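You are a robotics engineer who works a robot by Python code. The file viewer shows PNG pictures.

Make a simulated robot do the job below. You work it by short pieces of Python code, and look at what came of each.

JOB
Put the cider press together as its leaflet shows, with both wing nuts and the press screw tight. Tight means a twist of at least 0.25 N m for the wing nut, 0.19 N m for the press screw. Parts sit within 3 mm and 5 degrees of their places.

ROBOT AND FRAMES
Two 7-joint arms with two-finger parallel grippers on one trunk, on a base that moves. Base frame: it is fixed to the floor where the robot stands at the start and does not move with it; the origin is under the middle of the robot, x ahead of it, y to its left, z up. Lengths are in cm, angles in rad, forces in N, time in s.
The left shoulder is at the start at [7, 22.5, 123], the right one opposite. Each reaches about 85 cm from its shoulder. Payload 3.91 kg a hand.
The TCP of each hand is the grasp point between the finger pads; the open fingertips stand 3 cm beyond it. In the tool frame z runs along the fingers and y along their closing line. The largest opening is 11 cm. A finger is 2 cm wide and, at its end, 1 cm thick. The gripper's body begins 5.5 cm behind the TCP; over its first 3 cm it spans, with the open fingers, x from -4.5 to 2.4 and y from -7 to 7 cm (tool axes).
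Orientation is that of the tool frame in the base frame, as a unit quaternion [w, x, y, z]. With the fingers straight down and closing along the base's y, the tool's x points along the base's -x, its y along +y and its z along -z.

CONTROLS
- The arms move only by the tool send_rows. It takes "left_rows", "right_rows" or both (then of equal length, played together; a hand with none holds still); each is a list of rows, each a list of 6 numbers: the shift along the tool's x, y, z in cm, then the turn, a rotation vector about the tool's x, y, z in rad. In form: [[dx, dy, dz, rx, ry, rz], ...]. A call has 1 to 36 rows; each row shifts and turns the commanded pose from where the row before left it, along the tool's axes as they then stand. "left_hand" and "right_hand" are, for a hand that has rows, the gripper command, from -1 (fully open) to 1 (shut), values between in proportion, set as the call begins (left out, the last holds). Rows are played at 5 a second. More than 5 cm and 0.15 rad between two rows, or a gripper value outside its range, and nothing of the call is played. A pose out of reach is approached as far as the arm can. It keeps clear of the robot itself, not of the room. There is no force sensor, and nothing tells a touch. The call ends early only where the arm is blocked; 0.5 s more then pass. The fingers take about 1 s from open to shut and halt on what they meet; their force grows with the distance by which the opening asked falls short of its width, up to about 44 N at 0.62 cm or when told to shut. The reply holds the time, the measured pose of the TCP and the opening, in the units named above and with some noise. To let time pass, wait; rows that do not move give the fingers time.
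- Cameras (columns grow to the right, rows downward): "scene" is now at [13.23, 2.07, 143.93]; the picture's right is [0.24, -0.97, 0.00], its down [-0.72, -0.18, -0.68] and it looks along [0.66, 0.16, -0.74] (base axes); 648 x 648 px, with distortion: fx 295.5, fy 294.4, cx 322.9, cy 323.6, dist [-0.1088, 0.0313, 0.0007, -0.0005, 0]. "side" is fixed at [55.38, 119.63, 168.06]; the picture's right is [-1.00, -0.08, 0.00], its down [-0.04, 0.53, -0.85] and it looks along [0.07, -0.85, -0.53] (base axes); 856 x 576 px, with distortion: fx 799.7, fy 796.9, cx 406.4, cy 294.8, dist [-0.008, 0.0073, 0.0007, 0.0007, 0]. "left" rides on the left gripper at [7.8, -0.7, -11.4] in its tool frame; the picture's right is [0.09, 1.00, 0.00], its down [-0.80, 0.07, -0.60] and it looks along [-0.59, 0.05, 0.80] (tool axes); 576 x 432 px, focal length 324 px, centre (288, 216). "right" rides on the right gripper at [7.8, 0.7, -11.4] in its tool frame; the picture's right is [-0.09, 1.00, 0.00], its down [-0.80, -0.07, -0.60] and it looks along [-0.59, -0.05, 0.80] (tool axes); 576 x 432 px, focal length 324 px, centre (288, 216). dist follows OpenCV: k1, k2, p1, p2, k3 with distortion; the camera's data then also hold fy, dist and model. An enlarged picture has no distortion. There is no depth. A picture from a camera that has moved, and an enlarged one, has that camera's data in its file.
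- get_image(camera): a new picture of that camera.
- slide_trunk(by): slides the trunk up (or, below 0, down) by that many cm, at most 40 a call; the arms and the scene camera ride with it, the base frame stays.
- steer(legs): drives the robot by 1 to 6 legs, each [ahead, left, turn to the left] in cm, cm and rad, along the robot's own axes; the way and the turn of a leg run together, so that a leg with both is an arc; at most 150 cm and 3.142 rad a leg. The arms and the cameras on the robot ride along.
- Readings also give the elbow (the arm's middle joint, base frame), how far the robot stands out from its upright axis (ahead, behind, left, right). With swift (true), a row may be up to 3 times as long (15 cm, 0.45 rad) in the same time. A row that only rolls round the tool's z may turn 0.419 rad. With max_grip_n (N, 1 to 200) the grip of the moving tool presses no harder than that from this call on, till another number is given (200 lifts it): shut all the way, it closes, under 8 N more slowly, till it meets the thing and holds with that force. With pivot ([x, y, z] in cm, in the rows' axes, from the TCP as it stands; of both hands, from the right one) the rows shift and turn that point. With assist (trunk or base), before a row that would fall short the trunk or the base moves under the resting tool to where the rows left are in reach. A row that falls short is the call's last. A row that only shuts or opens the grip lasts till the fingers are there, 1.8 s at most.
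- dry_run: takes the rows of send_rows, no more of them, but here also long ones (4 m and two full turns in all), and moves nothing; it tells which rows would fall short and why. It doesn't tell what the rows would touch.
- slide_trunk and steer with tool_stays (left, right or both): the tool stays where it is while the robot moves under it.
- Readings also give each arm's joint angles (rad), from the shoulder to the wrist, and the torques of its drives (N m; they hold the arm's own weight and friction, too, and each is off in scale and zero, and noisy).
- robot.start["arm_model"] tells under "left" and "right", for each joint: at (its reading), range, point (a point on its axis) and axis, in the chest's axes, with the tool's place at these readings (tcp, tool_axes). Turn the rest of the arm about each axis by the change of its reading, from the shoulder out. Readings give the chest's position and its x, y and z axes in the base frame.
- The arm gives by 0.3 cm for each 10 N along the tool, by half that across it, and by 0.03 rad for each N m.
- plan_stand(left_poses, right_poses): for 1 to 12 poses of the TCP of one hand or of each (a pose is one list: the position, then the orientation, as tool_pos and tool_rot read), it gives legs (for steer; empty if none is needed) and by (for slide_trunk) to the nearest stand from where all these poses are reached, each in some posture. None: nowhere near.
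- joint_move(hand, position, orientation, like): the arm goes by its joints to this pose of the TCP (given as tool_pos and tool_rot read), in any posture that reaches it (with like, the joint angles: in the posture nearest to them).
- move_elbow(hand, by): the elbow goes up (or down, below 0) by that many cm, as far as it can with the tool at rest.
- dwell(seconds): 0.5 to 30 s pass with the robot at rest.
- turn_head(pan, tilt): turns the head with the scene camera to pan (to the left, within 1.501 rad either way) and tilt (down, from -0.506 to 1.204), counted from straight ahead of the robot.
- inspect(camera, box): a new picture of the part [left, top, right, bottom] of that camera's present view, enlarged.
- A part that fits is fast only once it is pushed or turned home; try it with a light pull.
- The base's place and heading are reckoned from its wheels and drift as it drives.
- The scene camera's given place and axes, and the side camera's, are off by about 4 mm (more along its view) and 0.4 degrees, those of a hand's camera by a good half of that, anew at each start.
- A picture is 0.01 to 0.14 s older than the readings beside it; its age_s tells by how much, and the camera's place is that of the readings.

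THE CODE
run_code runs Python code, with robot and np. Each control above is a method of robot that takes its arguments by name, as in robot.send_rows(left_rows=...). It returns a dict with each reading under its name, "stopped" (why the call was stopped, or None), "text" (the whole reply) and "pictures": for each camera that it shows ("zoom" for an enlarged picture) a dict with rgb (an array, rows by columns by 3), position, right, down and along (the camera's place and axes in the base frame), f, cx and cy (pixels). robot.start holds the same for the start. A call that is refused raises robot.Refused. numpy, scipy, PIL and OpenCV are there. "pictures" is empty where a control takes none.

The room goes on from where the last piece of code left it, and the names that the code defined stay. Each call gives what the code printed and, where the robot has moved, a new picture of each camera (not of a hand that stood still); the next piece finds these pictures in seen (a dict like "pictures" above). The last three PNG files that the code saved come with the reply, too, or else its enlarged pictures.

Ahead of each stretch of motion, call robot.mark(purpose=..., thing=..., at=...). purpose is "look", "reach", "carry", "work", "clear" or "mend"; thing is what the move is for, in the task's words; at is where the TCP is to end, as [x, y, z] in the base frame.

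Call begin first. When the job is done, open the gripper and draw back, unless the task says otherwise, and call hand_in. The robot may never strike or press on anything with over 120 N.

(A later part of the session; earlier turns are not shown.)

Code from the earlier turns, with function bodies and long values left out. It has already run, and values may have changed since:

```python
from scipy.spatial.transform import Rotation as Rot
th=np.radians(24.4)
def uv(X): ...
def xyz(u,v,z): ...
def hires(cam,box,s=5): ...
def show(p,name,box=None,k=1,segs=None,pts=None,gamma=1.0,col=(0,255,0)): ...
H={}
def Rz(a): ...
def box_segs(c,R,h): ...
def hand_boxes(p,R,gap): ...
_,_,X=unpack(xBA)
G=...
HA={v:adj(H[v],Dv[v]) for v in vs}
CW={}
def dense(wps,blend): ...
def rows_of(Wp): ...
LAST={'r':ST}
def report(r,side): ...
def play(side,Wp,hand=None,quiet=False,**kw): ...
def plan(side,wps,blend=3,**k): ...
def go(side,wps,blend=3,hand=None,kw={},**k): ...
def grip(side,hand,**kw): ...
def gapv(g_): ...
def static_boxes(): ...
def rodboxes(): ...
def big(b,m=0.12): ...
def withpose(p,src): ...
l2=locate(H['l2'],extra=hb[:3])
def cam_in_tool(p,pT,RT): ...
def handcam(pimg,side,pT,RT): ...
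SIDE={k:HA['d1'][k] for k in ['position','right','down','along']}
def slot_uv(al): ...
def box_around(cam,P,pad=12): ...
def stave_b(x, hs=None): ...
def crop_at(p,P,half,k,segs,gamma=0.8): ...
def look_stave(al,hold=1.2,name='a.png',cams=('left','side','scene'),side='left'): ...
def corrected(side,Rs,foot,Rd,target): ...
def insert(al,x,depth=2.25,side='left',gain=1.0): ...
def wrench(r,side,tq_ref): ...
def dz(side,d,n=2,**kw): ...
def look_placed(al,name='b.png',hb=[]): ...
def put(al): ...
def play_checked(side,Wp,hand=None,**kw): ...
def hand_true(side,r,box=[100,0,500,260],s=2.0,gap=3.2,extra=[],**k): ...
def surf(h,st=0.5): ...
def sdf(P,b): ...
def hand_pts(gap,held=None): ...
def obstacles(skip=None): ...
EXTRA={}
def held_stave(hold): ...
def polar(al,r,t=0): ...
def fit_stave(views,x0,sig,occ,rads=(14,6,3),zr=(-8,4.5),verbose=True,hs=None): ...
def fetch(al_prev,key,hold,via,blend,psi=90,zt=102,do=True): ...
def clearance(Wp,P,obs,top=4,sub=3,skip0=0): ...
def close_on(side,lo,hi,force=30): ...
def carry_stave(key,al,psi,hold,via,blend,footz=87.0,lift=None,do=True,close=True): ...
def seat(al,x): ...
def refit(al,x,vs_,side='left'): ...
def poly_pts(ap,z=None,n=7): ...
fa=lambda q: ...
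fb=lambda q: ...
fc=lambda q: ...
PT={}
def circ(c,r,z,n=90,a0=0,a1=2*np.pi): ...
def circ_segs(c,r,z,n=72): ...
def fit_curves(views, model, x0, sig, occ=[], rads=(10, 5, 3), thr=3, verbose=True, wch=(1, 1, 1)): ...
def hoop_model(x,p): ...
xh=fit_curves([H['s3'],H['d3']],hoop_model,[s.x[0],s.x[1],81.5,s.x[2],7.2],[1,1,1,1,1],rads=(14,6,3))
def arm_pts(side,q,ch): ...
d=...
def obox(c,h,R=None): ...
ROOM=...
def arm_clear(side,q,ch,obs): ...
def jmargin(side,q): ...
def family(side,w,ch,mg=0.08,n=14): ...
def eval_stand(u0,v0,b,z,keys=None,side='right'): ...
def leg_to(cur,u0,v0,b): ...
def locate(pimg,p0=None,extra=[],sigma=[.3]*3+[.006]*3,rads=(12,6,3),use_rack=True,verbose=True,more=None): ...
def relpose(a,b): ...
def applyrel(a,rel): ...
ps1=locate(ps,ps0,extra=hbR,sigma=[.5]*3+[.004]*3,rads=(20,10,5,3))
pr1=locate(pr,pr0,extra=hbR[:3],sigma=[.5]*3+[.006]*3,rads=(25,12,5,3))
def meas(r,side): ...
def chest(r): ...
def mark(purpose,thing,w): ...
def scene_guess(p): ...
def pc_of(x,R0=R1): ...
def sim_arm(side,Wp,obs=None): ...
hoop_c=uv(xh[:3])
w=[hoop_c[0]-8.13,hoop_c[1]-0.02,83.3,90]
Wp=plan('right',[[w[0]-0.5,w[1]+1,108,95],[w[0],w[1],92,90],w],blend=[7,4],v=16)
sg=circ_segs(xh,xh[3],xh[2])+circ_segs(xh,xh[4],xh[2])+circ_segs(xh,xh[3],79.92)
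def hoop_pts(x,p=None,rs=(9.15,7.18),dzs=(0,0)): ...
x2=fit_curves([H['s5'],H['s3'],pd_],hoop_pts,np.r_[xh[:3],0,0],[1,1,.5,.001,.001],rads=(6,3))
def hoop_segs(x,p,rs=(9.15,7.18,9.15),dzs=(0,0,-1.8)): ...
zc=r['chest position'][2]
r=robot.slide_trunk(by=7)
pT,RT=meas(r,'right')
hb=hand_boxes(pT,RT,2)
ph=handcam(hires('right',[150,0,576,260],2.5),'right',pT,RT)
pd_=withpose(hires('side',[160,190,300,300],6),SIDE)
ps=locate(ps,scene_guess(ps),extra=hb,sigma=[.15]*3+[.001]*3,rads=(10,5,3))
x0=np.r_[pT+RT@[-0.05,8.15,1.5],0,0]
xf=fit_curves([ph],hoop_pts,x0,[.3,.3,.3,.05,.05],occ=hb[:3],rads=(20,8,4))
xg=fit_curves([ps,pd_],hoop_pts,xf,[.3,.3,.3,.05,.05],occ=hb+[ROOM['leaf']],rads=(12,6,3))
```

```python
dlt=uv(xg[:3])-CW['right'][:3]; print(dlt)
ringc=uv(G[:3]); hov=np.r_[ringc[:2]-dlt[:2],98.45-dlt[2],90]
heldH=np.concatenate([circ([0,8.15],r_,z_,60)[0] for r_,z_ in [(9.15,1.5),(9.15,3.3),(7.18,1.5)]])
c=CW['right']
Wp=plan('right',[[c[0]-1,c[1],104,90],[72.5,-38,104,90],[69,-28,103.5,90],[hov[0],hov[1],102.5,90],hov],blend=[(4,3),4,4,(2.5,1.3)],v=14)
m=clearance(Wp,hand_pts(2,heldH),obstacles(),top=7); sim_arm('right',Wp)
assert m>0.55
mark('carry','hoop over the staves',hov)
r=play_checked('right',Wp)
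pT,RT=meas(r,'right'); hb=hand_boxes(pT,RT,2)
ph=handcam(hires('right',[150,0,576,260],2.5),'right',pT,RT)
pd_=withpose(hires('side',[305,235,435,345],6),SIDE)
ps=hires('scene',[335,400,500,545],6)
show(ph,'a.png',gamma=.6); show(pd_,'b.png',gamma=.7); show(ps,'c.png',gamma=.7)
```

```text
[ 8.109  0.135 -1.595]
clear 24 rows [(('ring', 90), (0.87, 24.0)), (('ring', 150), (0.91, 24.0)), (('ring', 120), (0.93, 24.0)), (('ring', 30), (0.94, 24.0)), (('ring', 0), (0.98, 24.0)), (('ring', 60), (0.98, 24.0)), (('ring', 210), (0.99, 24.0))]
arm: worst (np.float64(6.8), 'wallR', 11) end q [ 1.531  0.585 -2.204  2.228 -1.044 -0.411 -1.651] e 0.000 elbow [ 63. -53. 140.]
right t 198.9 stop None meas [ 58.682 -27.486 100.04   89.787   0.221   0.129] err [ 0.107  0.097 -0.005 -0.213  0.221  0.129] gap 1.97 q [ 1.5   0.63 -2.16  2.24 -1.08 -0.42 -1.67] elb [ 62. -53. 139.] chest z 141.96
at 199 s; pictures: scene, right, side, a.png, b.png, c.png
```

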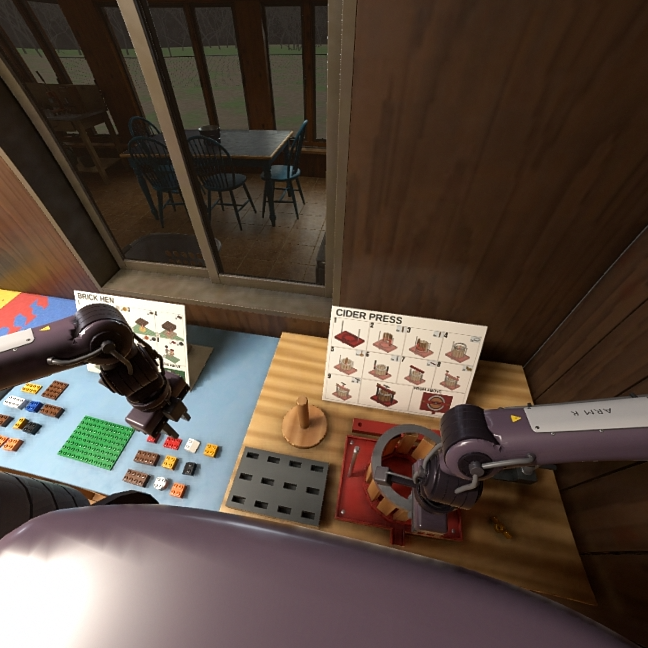

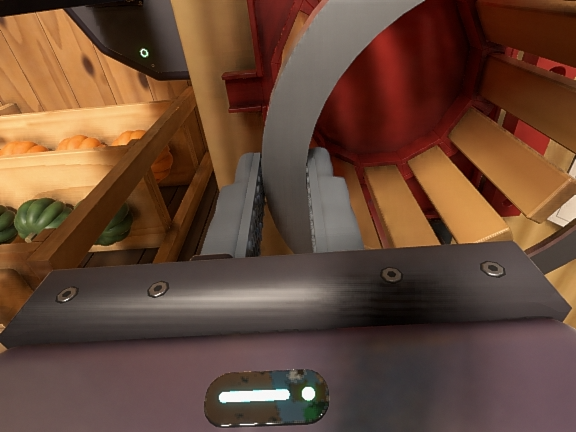

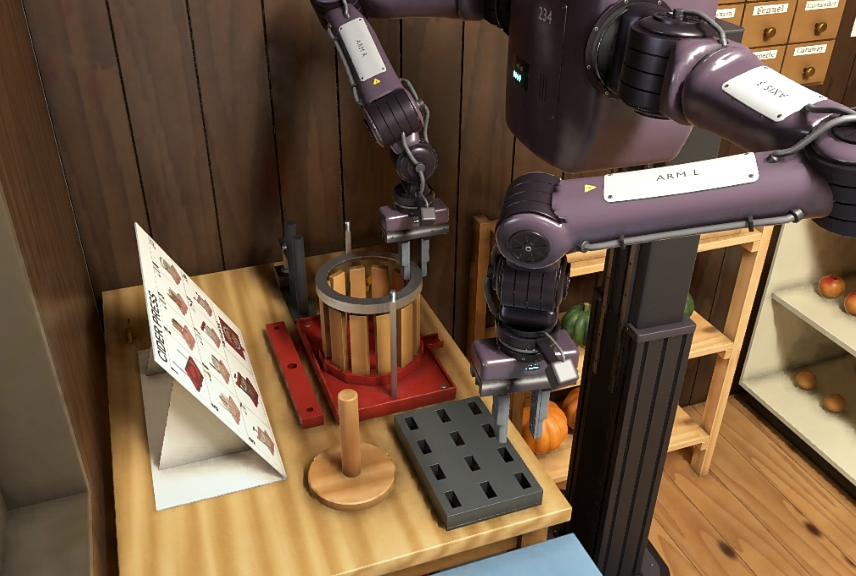

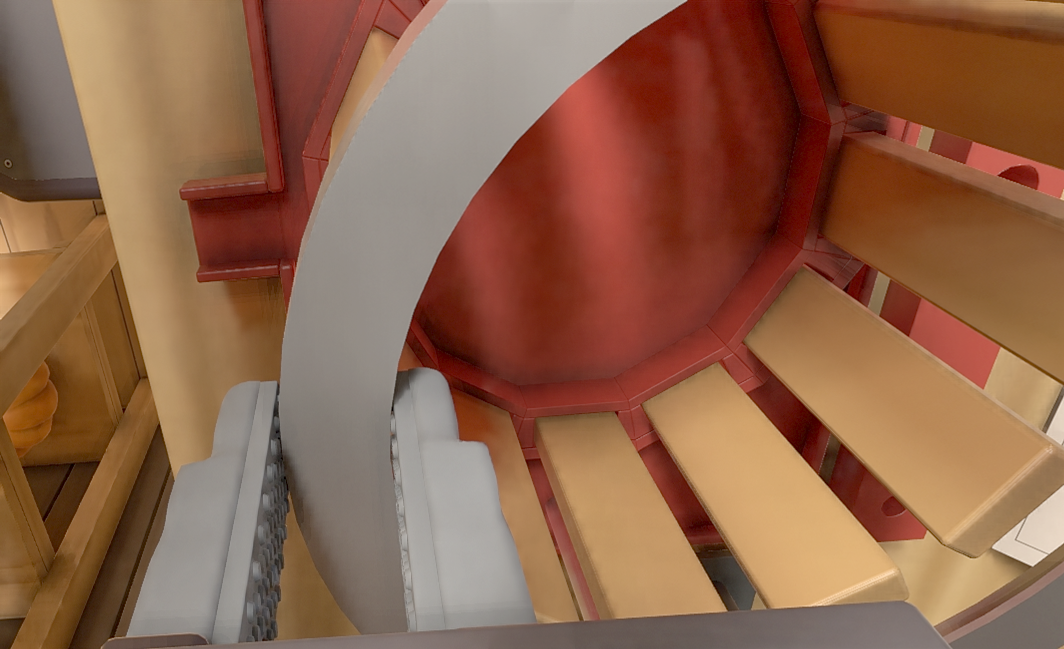

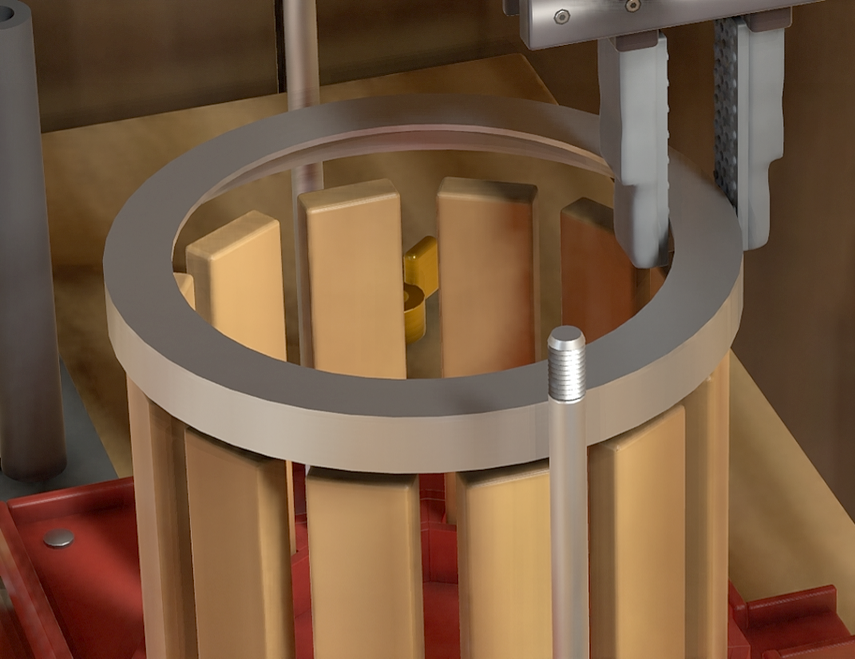

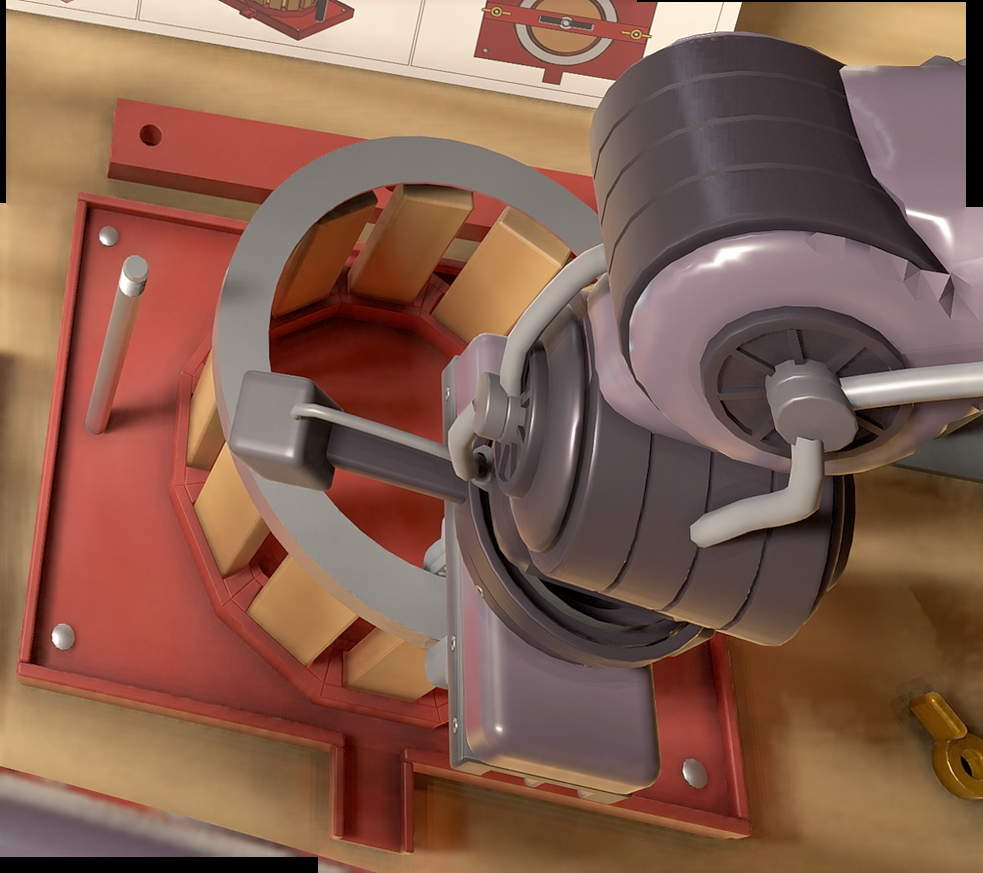

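```python
RIV={}
for n,q in dict(FL=(58.0,-14.23),FR=(57.95,-40.66),BR=(75.43,-40.63),BL=(75.43,-14.23)).items():
    vw=[H['s6'],HA['l1'],HA['r1']]+([HA['d1']] if n=='BR' else [])
    if n=='BR': vw=[HA['r1'],HA['d1'],H['r2'],H['s4']]
    if n=='BL': vw=[H['s6'],HA['l1'],l2]
    RIV[n]=fit_curves(vw,lambda x,p:circ(x,x[3],x[2],24),np.r_[xyz(*q,81.98),0.48],[.2,.2,.02,.1],rads=(6,3),wch=(.3,1,1),verbose=False); print(n,uv(RIV[n][:3]),RIV[n][3])
def rivets(p): return [circ(x,x[3],x[2],24) for x in RIV.values()]
def hoop_boxes(x):
    return [(x[:3]+Rz(a)@[8.15,0,-0.9],Rz(a),np.array([1.25,1.3,1.05])) for a in np.arange(24)*np.pi/12]
def arm_boxes(r,side):
    P,A,T=arm_pts(side,np.array(r[side+'_joint angles']),chest(r)); B=[]
    for i,j,rad in [(1,3,7),(3,4,6),(4,5,6.5),(5,6,6)]:
        d=P[j]-P[i]; L=np.linalg.norm(d); z=d/L; x=np.cross(z,[.3,.2,1]); x/=np.linalg.norm(x); B.append(((P[i]+P[j])/2,np.c_[x,np.cross(z,x),z],np.array([rad,rad,L/2+rad*.8])))
    pT,RT=meas(r,side); return B+hand_boxes(pT,RT,r[side+'_finger_gap'])+[(pT+RT@[6,0,-12.5],RT,np.array([4.5,2,2.5]))]
ab=arm_boxes(r,'right'); x0=np.r_[pT+RT@[0.1,8.05,1.5],0,0]; hob=hoop_boxes(x0)
ps=locate(ps,scene_guess(ps),extra=ab+hob,sigma=[.15]*3+[.001]*3,rads=(10,5,3),more=rivets)
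ph1=locate(ph,extra=hb[:3]+hob,sigma=[.2]*3+[.003]*3,rads=(14,7,3))
for vw in ([pd_],[ps,pd_],[ph1,ps,pd_]):
    xg=fit_curves(vw,hoop_pts,x0,[.3,.3,.3,.02,.02],occ=(ab if len(vw)<3 else hb[:3]+ab[-1:]*0)+rodboxes(),rads=(12,6,3)); print(uv(xg[:3])-ringc,np.degrees(uv(np.r_[xg[3:],0])))
    if len(vw)==2: xh2=xg
xg=fit_curves([ph1],hoop_pts,xh2,[.3,.3,.03,.002,.002],occ=hb[:3],rads=(12,6,3)); print('hand',uv(xg[:3])-ringc)
show(ph1,'a.png',gamma=.6,segs=hoop_segs(xh2,ph1)+[s_ for b in static_boxes() for s_ in box_segs(*b) if min((s_[0]-ph1['position'])@ph1['along'],(s_[1]-ph1['position'])@ph1['along'])>3]); show(pd_,'b.png',gamma=.7,segs=hoop_segs(xh2,pd_)+circ_segs(xh2,8.85,xh2[2]-1.8)); show(ps,'c.png',gamma=.7,segs=hoop_segs(xh2,ps),pts=[x[:3] for x in RIV.values()])
```

```text
FL [ 57.987 -14.219  81.995] 0.4684088520006774
FR [ 57.978 -40.656  81.988] 0.45582655043719433
BR [ 75.392 -40.587  81.996] 0.45933904486240495
BL [ 75.424 -14.205  81.991] 0.46200371677993535
locate n 124 med 0.21 d [-0.109  0.136 -0.032] [ 0.028  0.02  -0.025] sd [0.068 0.064 0.065]
locate n 185 med 0.37 d [-0.135  0.046 -0.167] [0.13  0.076 0.139] sd [0.041 0.04  0.048]
curves n [185] med 0.26 sd [0.012 0.071 0.043 0.001 0.001]
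[ 0.081  0.162 14.699] [0.038 0.088 0.   ]
curves n [48, 175] med 0.24 sd [0.005 0.007 0.005 0.001 0.001]
[ 0.048  0.053 14.631] [-0.01  0.09  0.  ]
curves n [18, 115, 175] med 0.27 sd [0.003 0.006 0.005 0.001 0.001]
[ 0.034  0.06  14.632] [0.007 0.148 0.   ]
curves n [29] med 0.53 sd [0.006 0.018 0.027 0.002 0.002]
hand [ 0.035  0.106 14.598]
at 199 s; pictures: a.png, b.png, c.png
```

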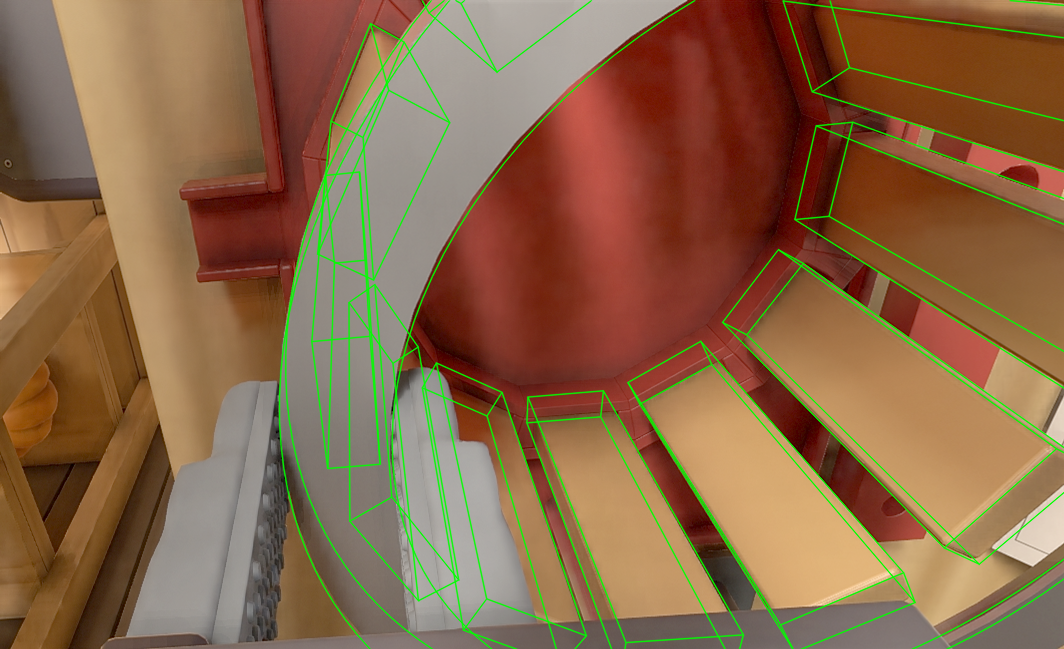

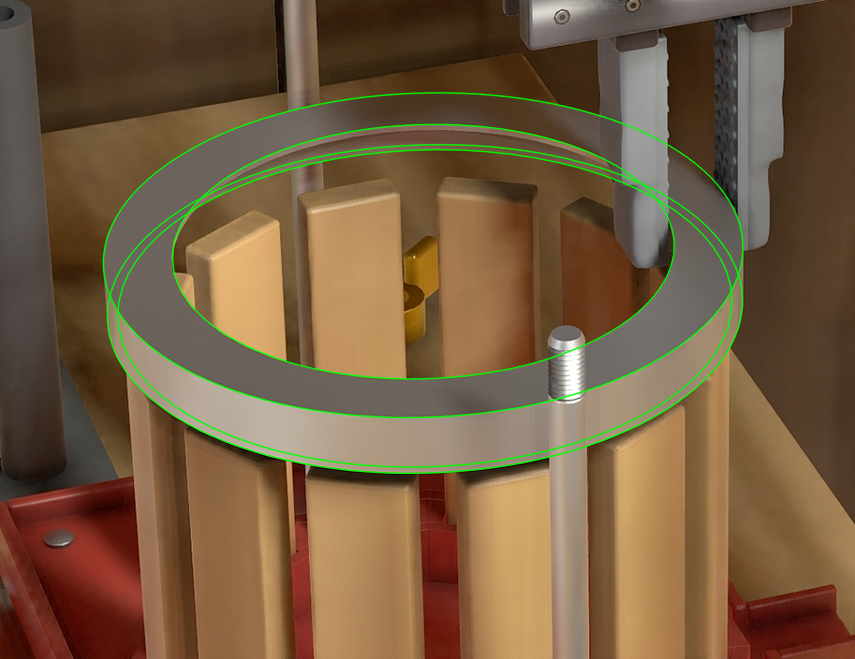

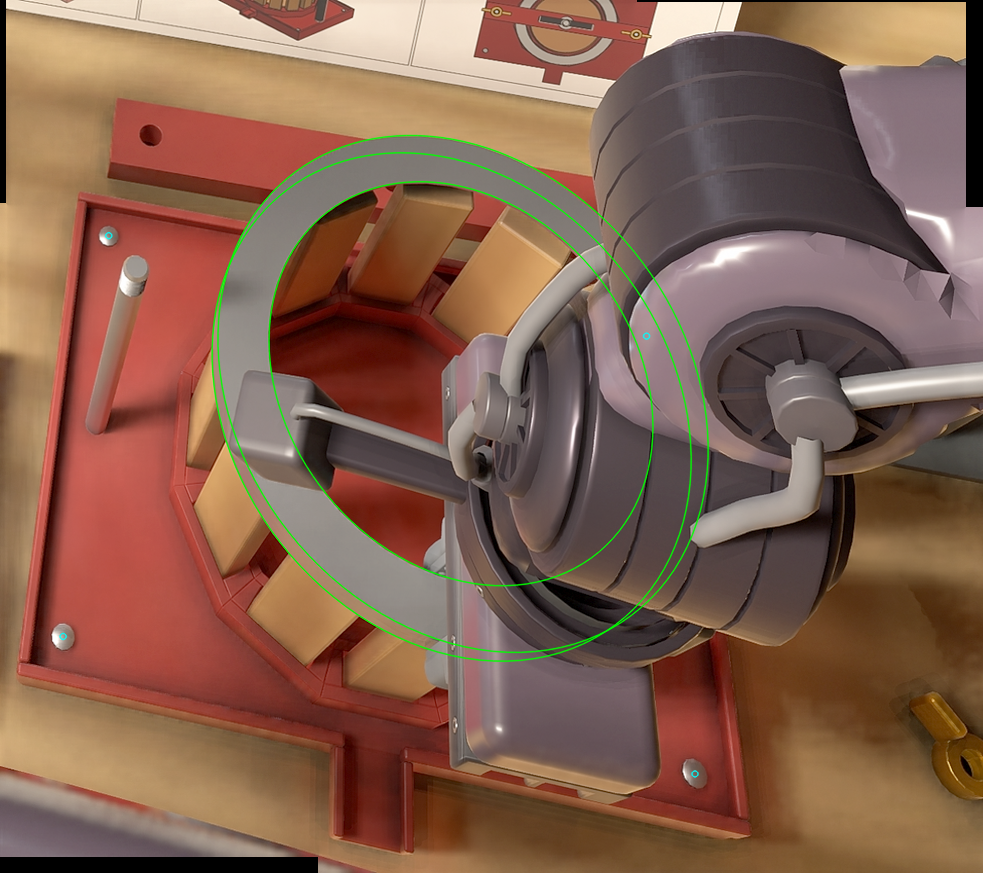

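```python
r0=LAST['r']; c=CW['right'].copy(); w1=c+[-0.04,-0.065,-0.35,0,0,0]; w2=w1.copy(); w2[2]=c[2]-2.42
Wp=np.array([c,w1]+[w1+(w2-w1)*t for t in (0.12,0.27,0.42,0.6,0.8,0.93,1.0)])
mark('work','set the hoop on the staves',w2)
r=play('right',Wp); print(wrench(r,'right',np.array(r0['right_joint torques'])))
pT,RT=meas(r,'right'); ab=arm_boxes(r,'right'); x0=np.r_[G[:2],96.2,0,0]
pd_=withpose(hires('side',[305,245,435,345],6),SIDE)
ps=hires('scene',[335,400,500,545],6); ps=locate(ps,scene_guess(ps),extra=ab+hoop_boxes(x0),sigma=[.15]*3+[.001]*3,rads=(10,5,3),more=rivets)
xg=fit_curves([ps,pd_],hoop_pts,x0,[.3,.3,.3,.05,.05],occ=ab+rodboxes(),rads=(14,6,3)); print(uv(xg[:3])-ringc*[1,1,0],np.degrees(uv(np.r_[xg[3:],0])))
show(pd_,'a.png',gamma=.7,segs=hoop_segs(xg,pd_)); show(ps,'b.png',gamma=.7)
```

```text
right t 201.7 stop None meas [ 58.519 -27.632  97.8    89.787   0.188   0.288] err [-0.017  0.016  0.175 -0.213  0.188  0.288] gap 1.97 q [ 1.44  0.62 -2.18  2.18 -1.03 -0.46 -1.73] elb [ 62. -53. 137.] chest z 141.96
[ 0.063 -1.025 -2.645  0.279 -0.02   0.068]
locate n 89 med 0.18 d [-0.097  0.133 -0.046] [ 0.027  0.023 -0.013] sd [0.068 0.068 0.069]
curves n [48, 184] med 0.23 sd [0.005 0.006 0.005 0.001 0.001]
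[ 0.017 -0.026 96.148] [-0.041 -0.026  0.   ]
at 202 s; pictures: scene, right, side, a.png, b.png
```

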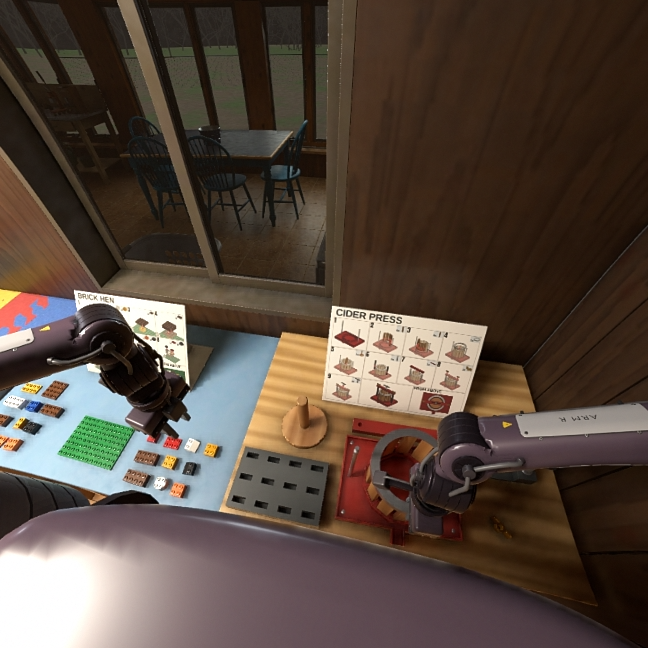

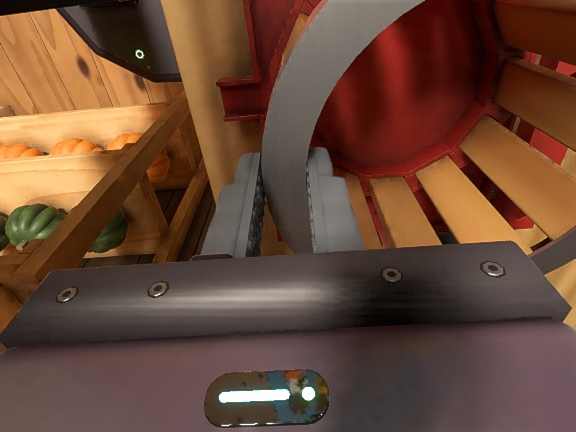

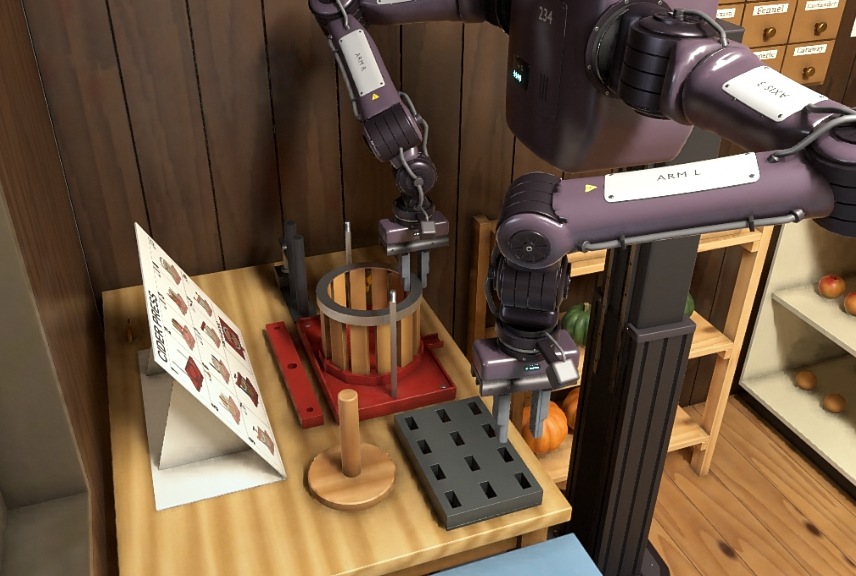

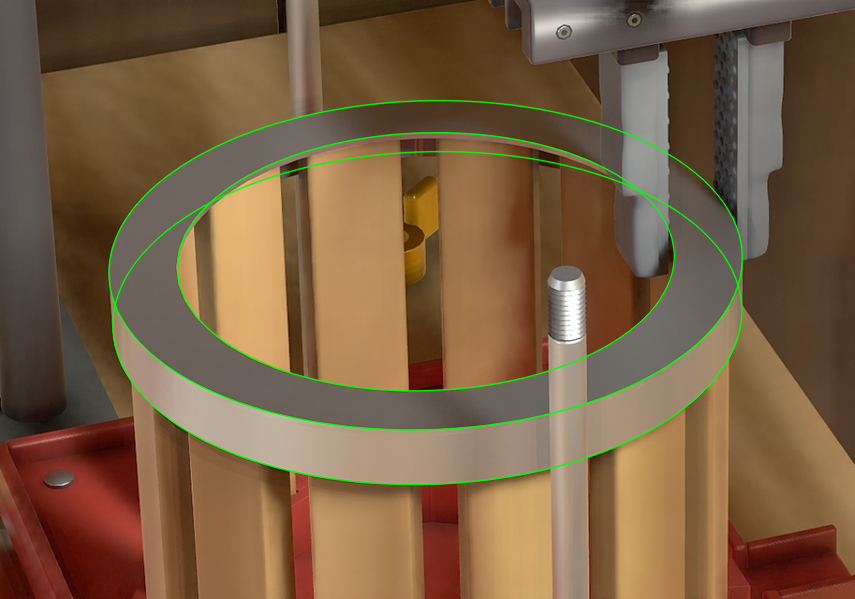

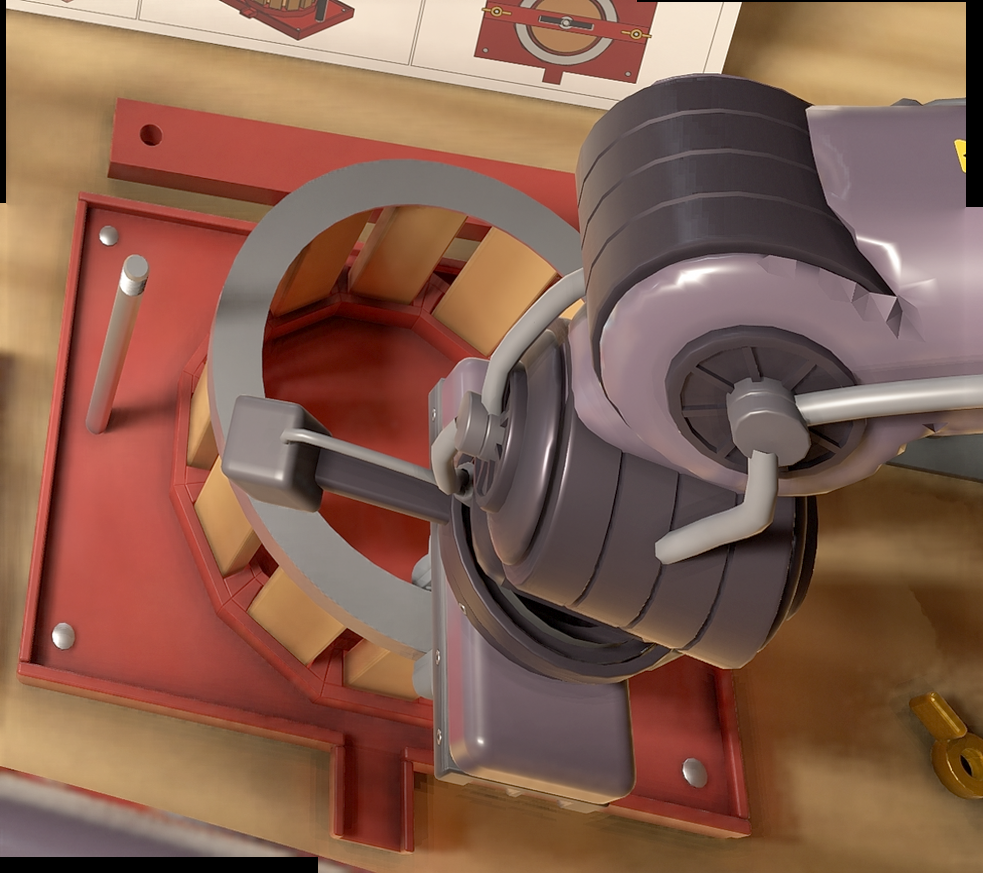

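```python
HOOP=xg.copy()
def cyl_sil(c0,c1,r,o,n=14,t0=0.05,t1=0.95):
    a=(c1-c0); L=np.linalg.norm(a); a=a/L; P=[];T=[]
    for t in np.linspace(t0,t1,n):
        c=c0+a*L*t; d=o-c; d-=a*(d@a); D=np.linalg.norm(d); d/=D; s=np.cross(a,d); k=r/D
        for sg in (-1,1): P.append(c+r*(k*d+sg*np.sqrt(1-k*k)*s)); T.append(a)
    return np.array(P),np.array(T)
def cat(L): return np.concatenate([l[0] for l in L]),np.concatenate([l[1] for l in L])
v3=[HA['l1'],HA['d1'],HA['s1'],HA['r1']]
xs=fit_curves(v3,lambda x,p:cyl_sil(np.r_[x[:2],83],np.r_[x[:2],96],x[2],p['position']),np.r_[X['stem'][:2],1.3],[.3,.3,.3],rads=(10,5,3)); print('stem',uv(np.r_[xs[:2],0]),xs[2])
xd=fit_curves([HA['l1'],HA['s1'],HA['r1']],lambda x,p:cat([circ(xs,x[0],x[1])]),[6.4,81.4],[.5,.5],rads=(14,6,3)); print('disc',xd)
show(HA['d1'],'a.png',[250,1050,850,1850],segs=circ_segs(xs,xd[0],xd[1])+circ_segs(xs,xd[0],79.92)+circ_segs(xs,xs[2],96.39),k=1.2)
SL={}
for n in ['slvA','slvB']:
    def m(x,p): return cat([circ(x,x[3],x[2],24),circ(x,x[4],x[2],16),cyl_sil(np.r_[x[:2],81],np.r_[x[:2],x[2]],x[3],p['position'])])
    SL[n]=fit_curves([H['s3'],H['d3'],H['s5']],m,np.r_[xyz(*PT[n]),1.1,0.55],[.2,.2,.2,.2,.2],rads=(5,3),thr=2); print(n,uv(SL[n][:3]),SL[n][3:])
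ROD={}
for n,vw in [('rodL',[HA['l1'],HA['d1'],HA['s1'],H['s6'],H['s4'],H['l5']]),('rodR',[HA['l1'],H['d3'],H['s3'],H['s6'],H['s4'],H['r2']])]:
    def m(x,p): return cat([circ(x,x[4],x[2],16),cyl_sil(np.r_[x[:2],96.5],np.r_[x[:2],x[2]-0.3],x[3],p['position'])])
    ROD[n]=fit_curves(vw,m,np.r_[X[n],0.5,0.37],[.2,.2,.2,.1,.1],rads=(5,3),thr=2); print(n,uv(ROD[n][:3]),ROD[n][3:]); X[n]=ROD[n][:3]
show(H['d3'],'b.png',[1000,30,1600,720],k=1.5,gamma=.6,segs=sum([circ_segs(x,x[3],x[2])+circ_segs(x,x[4],x[2])+circ_segs(x,x[3],80.4) for x in list(SL.values())+[ROD['rodR']]],[]))
```

```text
curves n [22, 24, 26, 26] med 0.24 sd [0.005 0.007 0.004]
stem [78.386 -0.185  0.   ] 1.3997848188646524
curves n [72, 56, 57] med 0.24 sd [0.004 0.01 ]
disc [ 6.606 81.499]
curves n [55, 51, 58] med 0.37 sd [0.009 0.007 0.01  0.005 0.009]
slvA [ 74.686 -47.415  97.57 ] [1.09  0.561]
curves n [59, 40, 65] med 0.23 sd [0.01  0.007 0.011 0.004 0.008]
slvB [ 74.668 -53.889  97.572] [1.091 0.562]
curves n [38, 42, 35, 30, 37, 32] med 0.29 sd [0.004 0.002 0.007 0.002 0.005]
rodL [ 66.686 -14.643 102.938] [0.496 0.393]
curves n [34, 40, 34, 36, 31, 42] med 0.31 sd [0.004 0.005 0.01  0.003 0.006]
rodR [ 66.683 -40.255 102.969] [0.495 0.381]
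at 202 s; pictures: a.png, b.png
```

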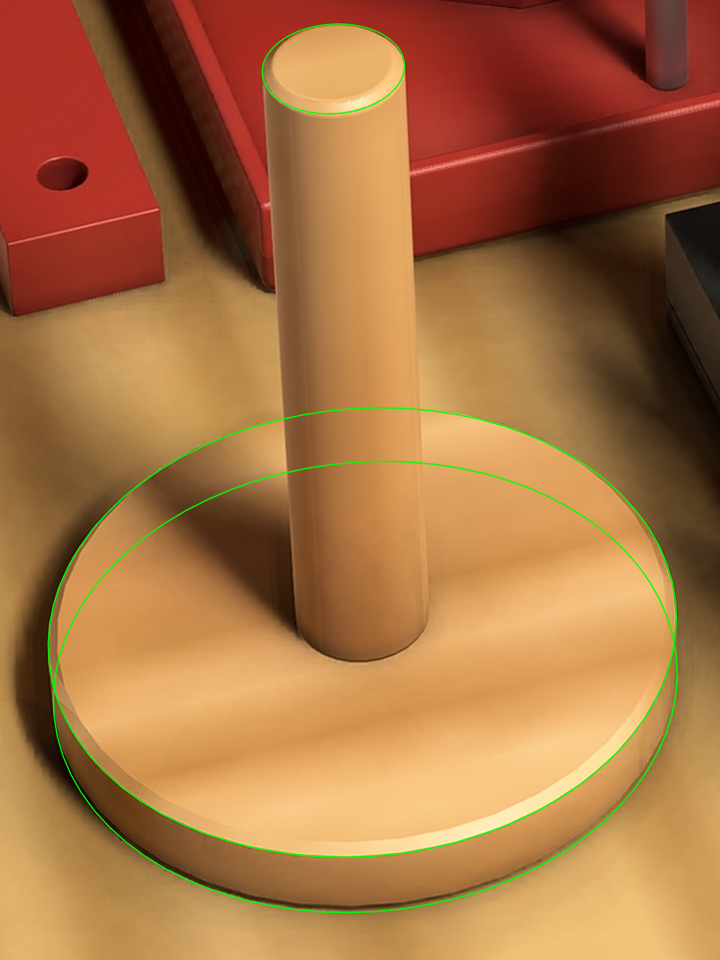

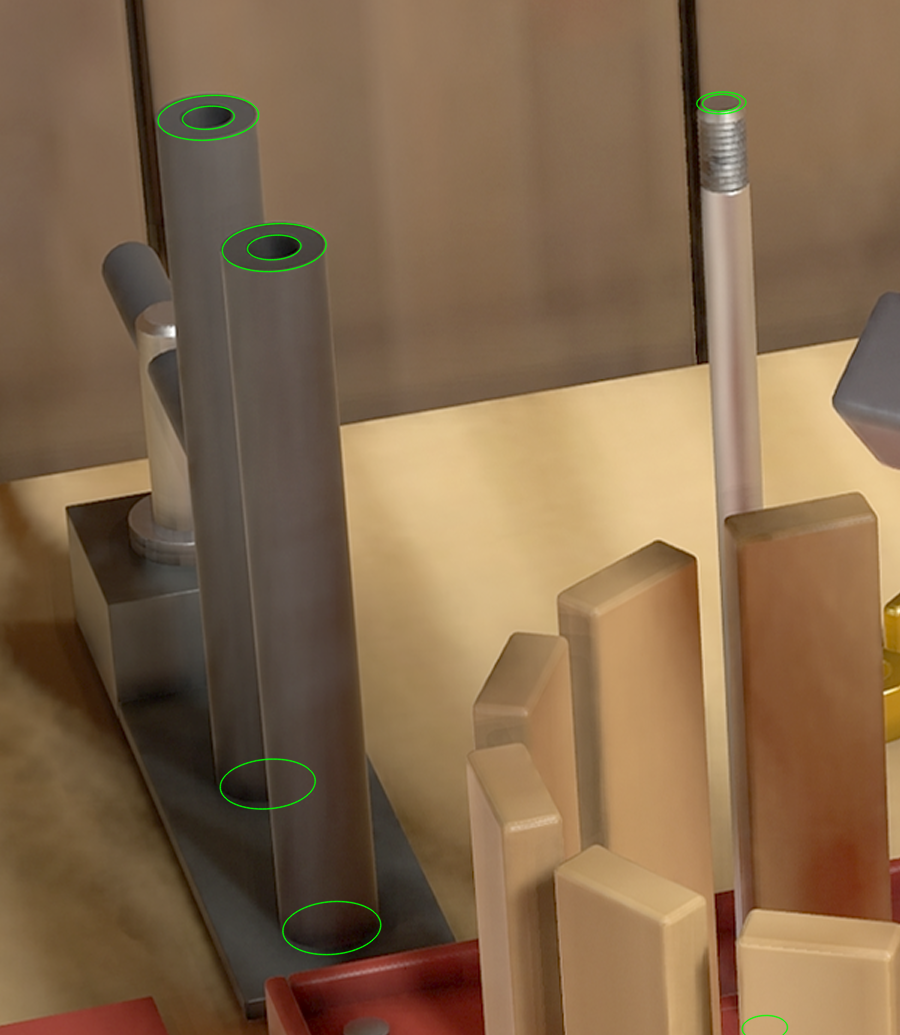

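```python
def play2(WL,WR,hl=None,hr=None):
    n=max(len(WL),len(WR)); pad=lambda A:np.r_[A,np.repeat(A[-1:],n-len(A),0)]
    WL,WR=pad(WL),pad(WR); a=dict(left_rows=rows_of(WL),right_rows=rows_of(WR))
    d=robot.dry_run(**a); assert 'every row' in d['text'],d['text']
    if hl is not None: a['left_hand']=hl
    if hr is not None: a['right_hand']=hr
    r=robot.send_rows(**a); CW['left']=WL[-1].copy(); CW['right']=WR[-1].copy(); LAST['r']=r; report(r,'left'); report(r,'right')
    if r['stopped']: print(r['text'])
    return r
for i,b in enumerate(hoop_boxes(HOOP)): EXTRA['hoop%d'%i]=(b[0],b[1],np.array([1.0,1.2,0.9]))
stem=(np.r_[xs[:2],88.2],Rz(th),np.array([1.4,1.4,8.2]))
sA=uv(SL['slvA'][:3]); c=CW['right'].copy()
wR=[sA[0],sA[1],sA[2]-0.3,90]
WR=plan('right',[[c[0],c[1],108,90],[sA[0]-1,sA[1]+1,109,90],[sA[0],sA[1],103,90],wR],blend=[(4,4),4,2],v=16)
st_=uv(np.r_[xs[:2],96.9]); wL=[st_[0],st_[1],96.9,80]
WL=plan('left',[[st_[0],st_[1],105,80],wL],blend=[(5,4)],v=13)
clearance(WR,hand_pts(4.2),obstacles()); clearance(WL,hand_pts(5),obstacles()); sim_arm('right',WR); sim_arm('left',WL)
mark('clear','let go of the hoop',c); grip('right',gapv(4.2),quiet=True)
mark('reach','pressing plate',wL)
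r=play2(WL,WR,hl=gapv(5.2))
show(hires('left',[190,60,390,260],3),'a.png',gamma=.7); show(hires('right',[190,60,390,260],3),'b.png',gamma=.6)
```

```text
clear 17 rows [('slvA', (0.99, 14.7)), ('hoop14', (1.0, 1.7)), ('hoop13', (1.03, 0.0)), ('hoop15', (1.06, 1.7))]
clear 16 rows [('stem', (0.88, 16.0)), ('leaf', (11.95, 16.0)), ('strut', (12.27, 16.0)), ('rodL', (12.33, 16.0))]
arm: worst (np.float64(4.2), 'wallR', 11) end q [ 1.566  0.954 -2.202  1.654 -0.937 -0.052 -2.509] e 0.000 elbow [ 56. -60. 141.]
arm: worst (np.float64(13.1), 'rods', 16) end q [ 1.41   0.569 -1.98   1.59  -1.076 -0.145  0.89 ] e 0.000 elbow [ 67.  22. 137.]
left t 207.0 stop None meas [78.428  0.016 96.78  80.089  0.07   0.09 ] err [ 0.042  0.201 -0.12   0.089  0.07   0.09 ] gap 5.18 q [ 1.39  0.59 -1.94  1.6  -1.1  -0.17  0.88] elb [ 67.  23. 136.] chest z 141.71
right t 207.0 stop None meas [ 74.796 -47.452  97.29   89.787   0.188   0.288] err [ 0.111 -0.037  0.02  -0.213  0.188  0.288] gap 4.18 q [ 1.58  0.96 -2.2   1.67 -0.94 -0.05 -2.5 ] elb [ 55. -60. 141.] chest z 141.71
at 207 s; pictures: scene, right, left, side, a.png, b.png
```

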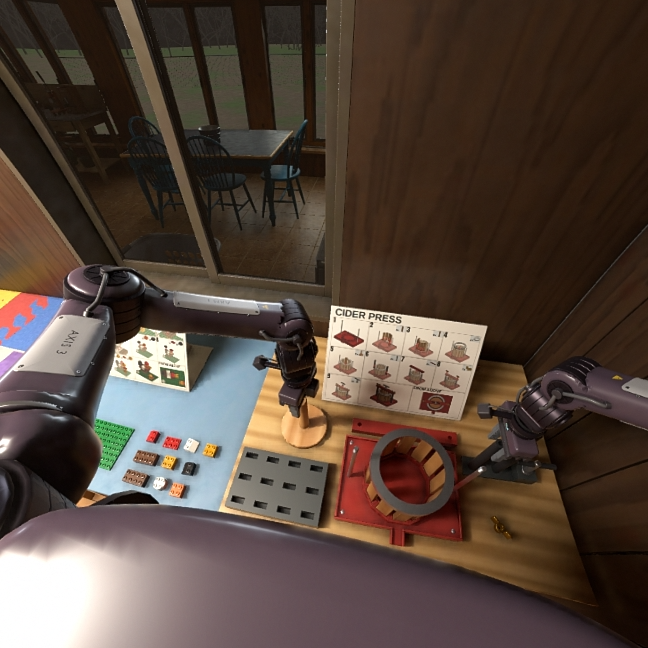

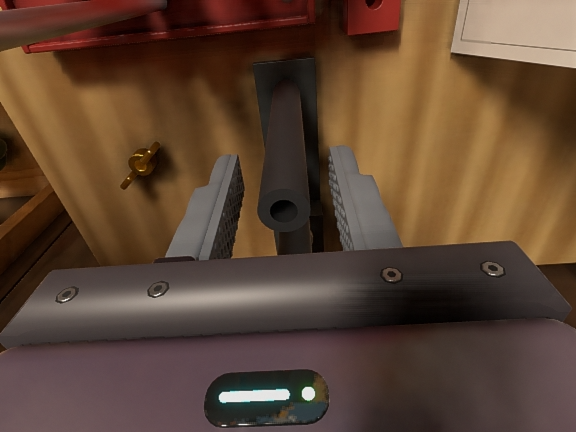

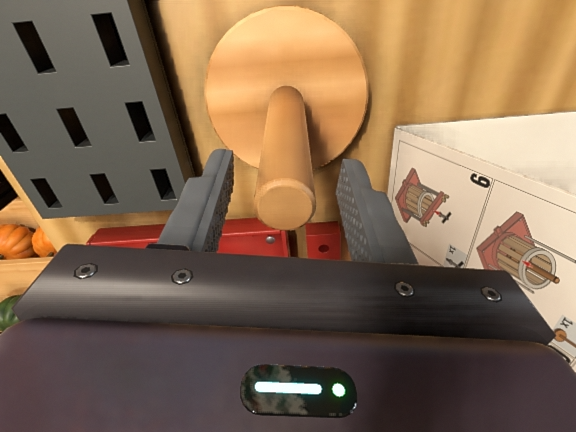

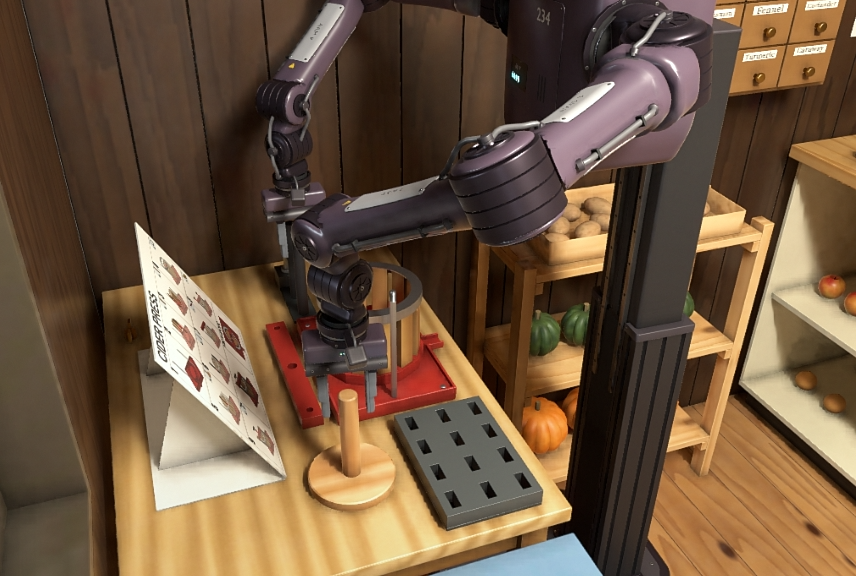

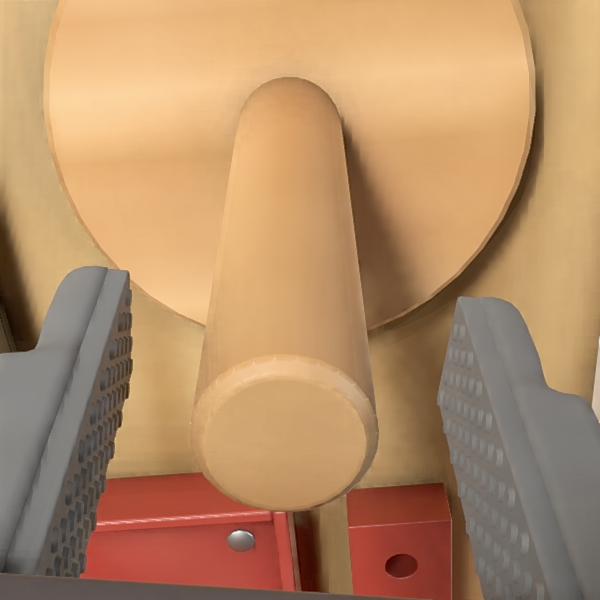

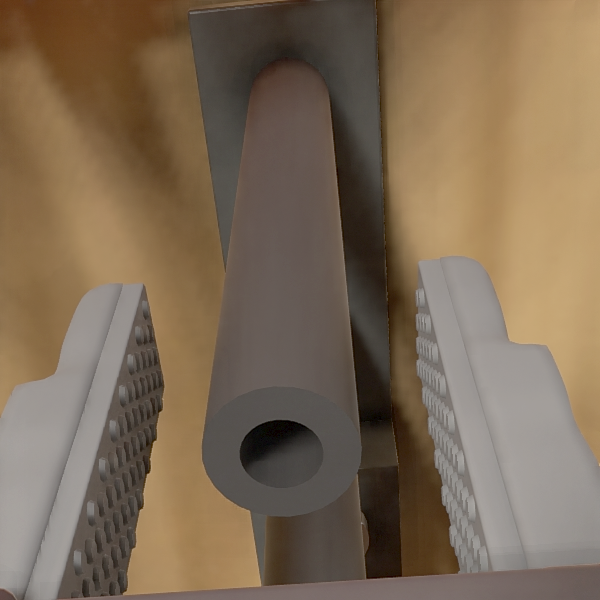

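```python
def lm(p):
    L=rivets(p)+[hoop_pts(HOOP)]
    for n,x in ROD.items():
        if n not in COVERED: L+=[cyl_sil(np.r_[x[:2],83],np.r_[x[:2],x[2]-0.3],x[3],p['position'])]
        L+=[circ(x,x[4],x[2],16)]
    return L
COVERED=set()
def rodboxes(): return [(np.r_[X[n][:2],92.2],np.eye(3),np.array([.33,.33,10.6])) for n in ['rodL','rodR']]
def hoop_occ(): return [(HOOP[:3]+Rz(a)@[8.15,0,-0.98],Rz(a),np.array([.85,1.15,.9])) for a in np.arange(24)*np.pi/12]
ZR=(-4,4)
def scene_view(box,extra=[],s=6):
    r=LAST['r']; p=hires('scene',box,s)
    return locate(p,scene_guess(p),extra=arm_boxes(r,'left')+arm_boxes(r,'right')+hoop_occ()+extra,sigma=[.15]*3+[.001]*3,rads=(8,4,3),more=lm)
ps=hires('scene',[335,400,500,545],6); ab=arm_boxes(r,'left')+arm_boxes(r,'right')
ps=locate(ps,scene_guess(ps),extra=ab+hoop_boxes(HOOP),sigma=[.15]*3+[.001]*3,rads=(10,5,3),more=lambda p:rivets(p)+lm(p)[5:])
xg=fit_curves([ps],hoop_pts,HOOP,[.3,.3,.01,.001,.001],occ=ab,rads=(6,3)); print(uv(xg[:3])-ringc*[1,1,0]); HOOP[:2]=xg[:2]; H['s7']=ps
heldP=np.concatenate([circ([0,0],6.6,z_,40)[0] for z_ in (15.3,16.9)]+[circ([0,0],4,16.9,20)[0]]+[circ([0,0],1.4,z_,8)[0] for z_ in np.arange(1,15)])
stem_keep=stem; stem=None
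c=CW['left']; hov=[ringc[0],ringc[1],97.2+17.0,80]
Wp=plan('left',[[c[0],c[1],104,80],[77,-20,116.5,80],[hov[0],hov[1],116.5,80],hov],blend=[(3,5),5,(3,1.3)],v=16)
m=clearance(Wp,hand_pts(2.8,heldP),obstacles(),top=6); sim_arm('left',Wp); assert m>0.8
d=robot.dry_run(left_rows=rows_of(Wp)); print(d['text']); assert 'every row' in d['text']
close_on('left',2.5,2.85,200)
mark('carry','pressing plate',hov)
r=play('left',Wp)
pT,RT=meas(r,'left'); hb=hand_boxes(pT,RT,2.8)
pd_=withpose(hires('side',[305,180,435,330],6),SIDE)
plb=[(pT+RT@[0,0,16.1],Rz(a),np.array([6.5,2.9,1.0])) for a in np.arange(4)*np.pi/4]
ps=scene_view([335,400,500,545],extra=plb)
ph=handcam(hires('left',[150,0,430,260],2.5),'left',pT,RT)
show(ph,'a.png',gamma=.7); show(pd_,'b.png',gamma=.7); show(ps,'c.png',gamma=.7)
```

```text
locate n 329 med 0.27 d [-0.095  0.13  -0.008] [ 0.031  0.036 -0.023] sd [0.042 0.038 0.027]
curves n [210] med 0.22 sd [0.006 0.004 0.009 0.001 0.001]
[ 0.006 -0.023 96.142]
clear 17 rows [('hoop5', (0.61, 9.3)), ('hoop4', (0.79, 9.3)), ('hoop6', (0.81, 9.3)), (('ring', 60), (1.21, 9.3)), ('hoop3', (1.26, 9.7)), ('hoop10', (1.26, 17.0))]
arm: worst (np.float64(13.1), 'rods', 0) end q [ 1.737 -0.158 -1.751  1.596 -1.359  0.157  1.632] e 0.000 elbow [ 69.   1. 146.]
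Traceback (most recent call last):
  File "code71", line 22, in <module>
    m=clearance(Wp,hand_pts(2.8,heldP),obstacles(),top=6); sim_arm('left',Wp); assert m>0.8
                                                                                      ^^^^^
AssertionError
at 207 s; pictures: 379_zoom.png, 380_zoom.png, 381_zoom.png
```

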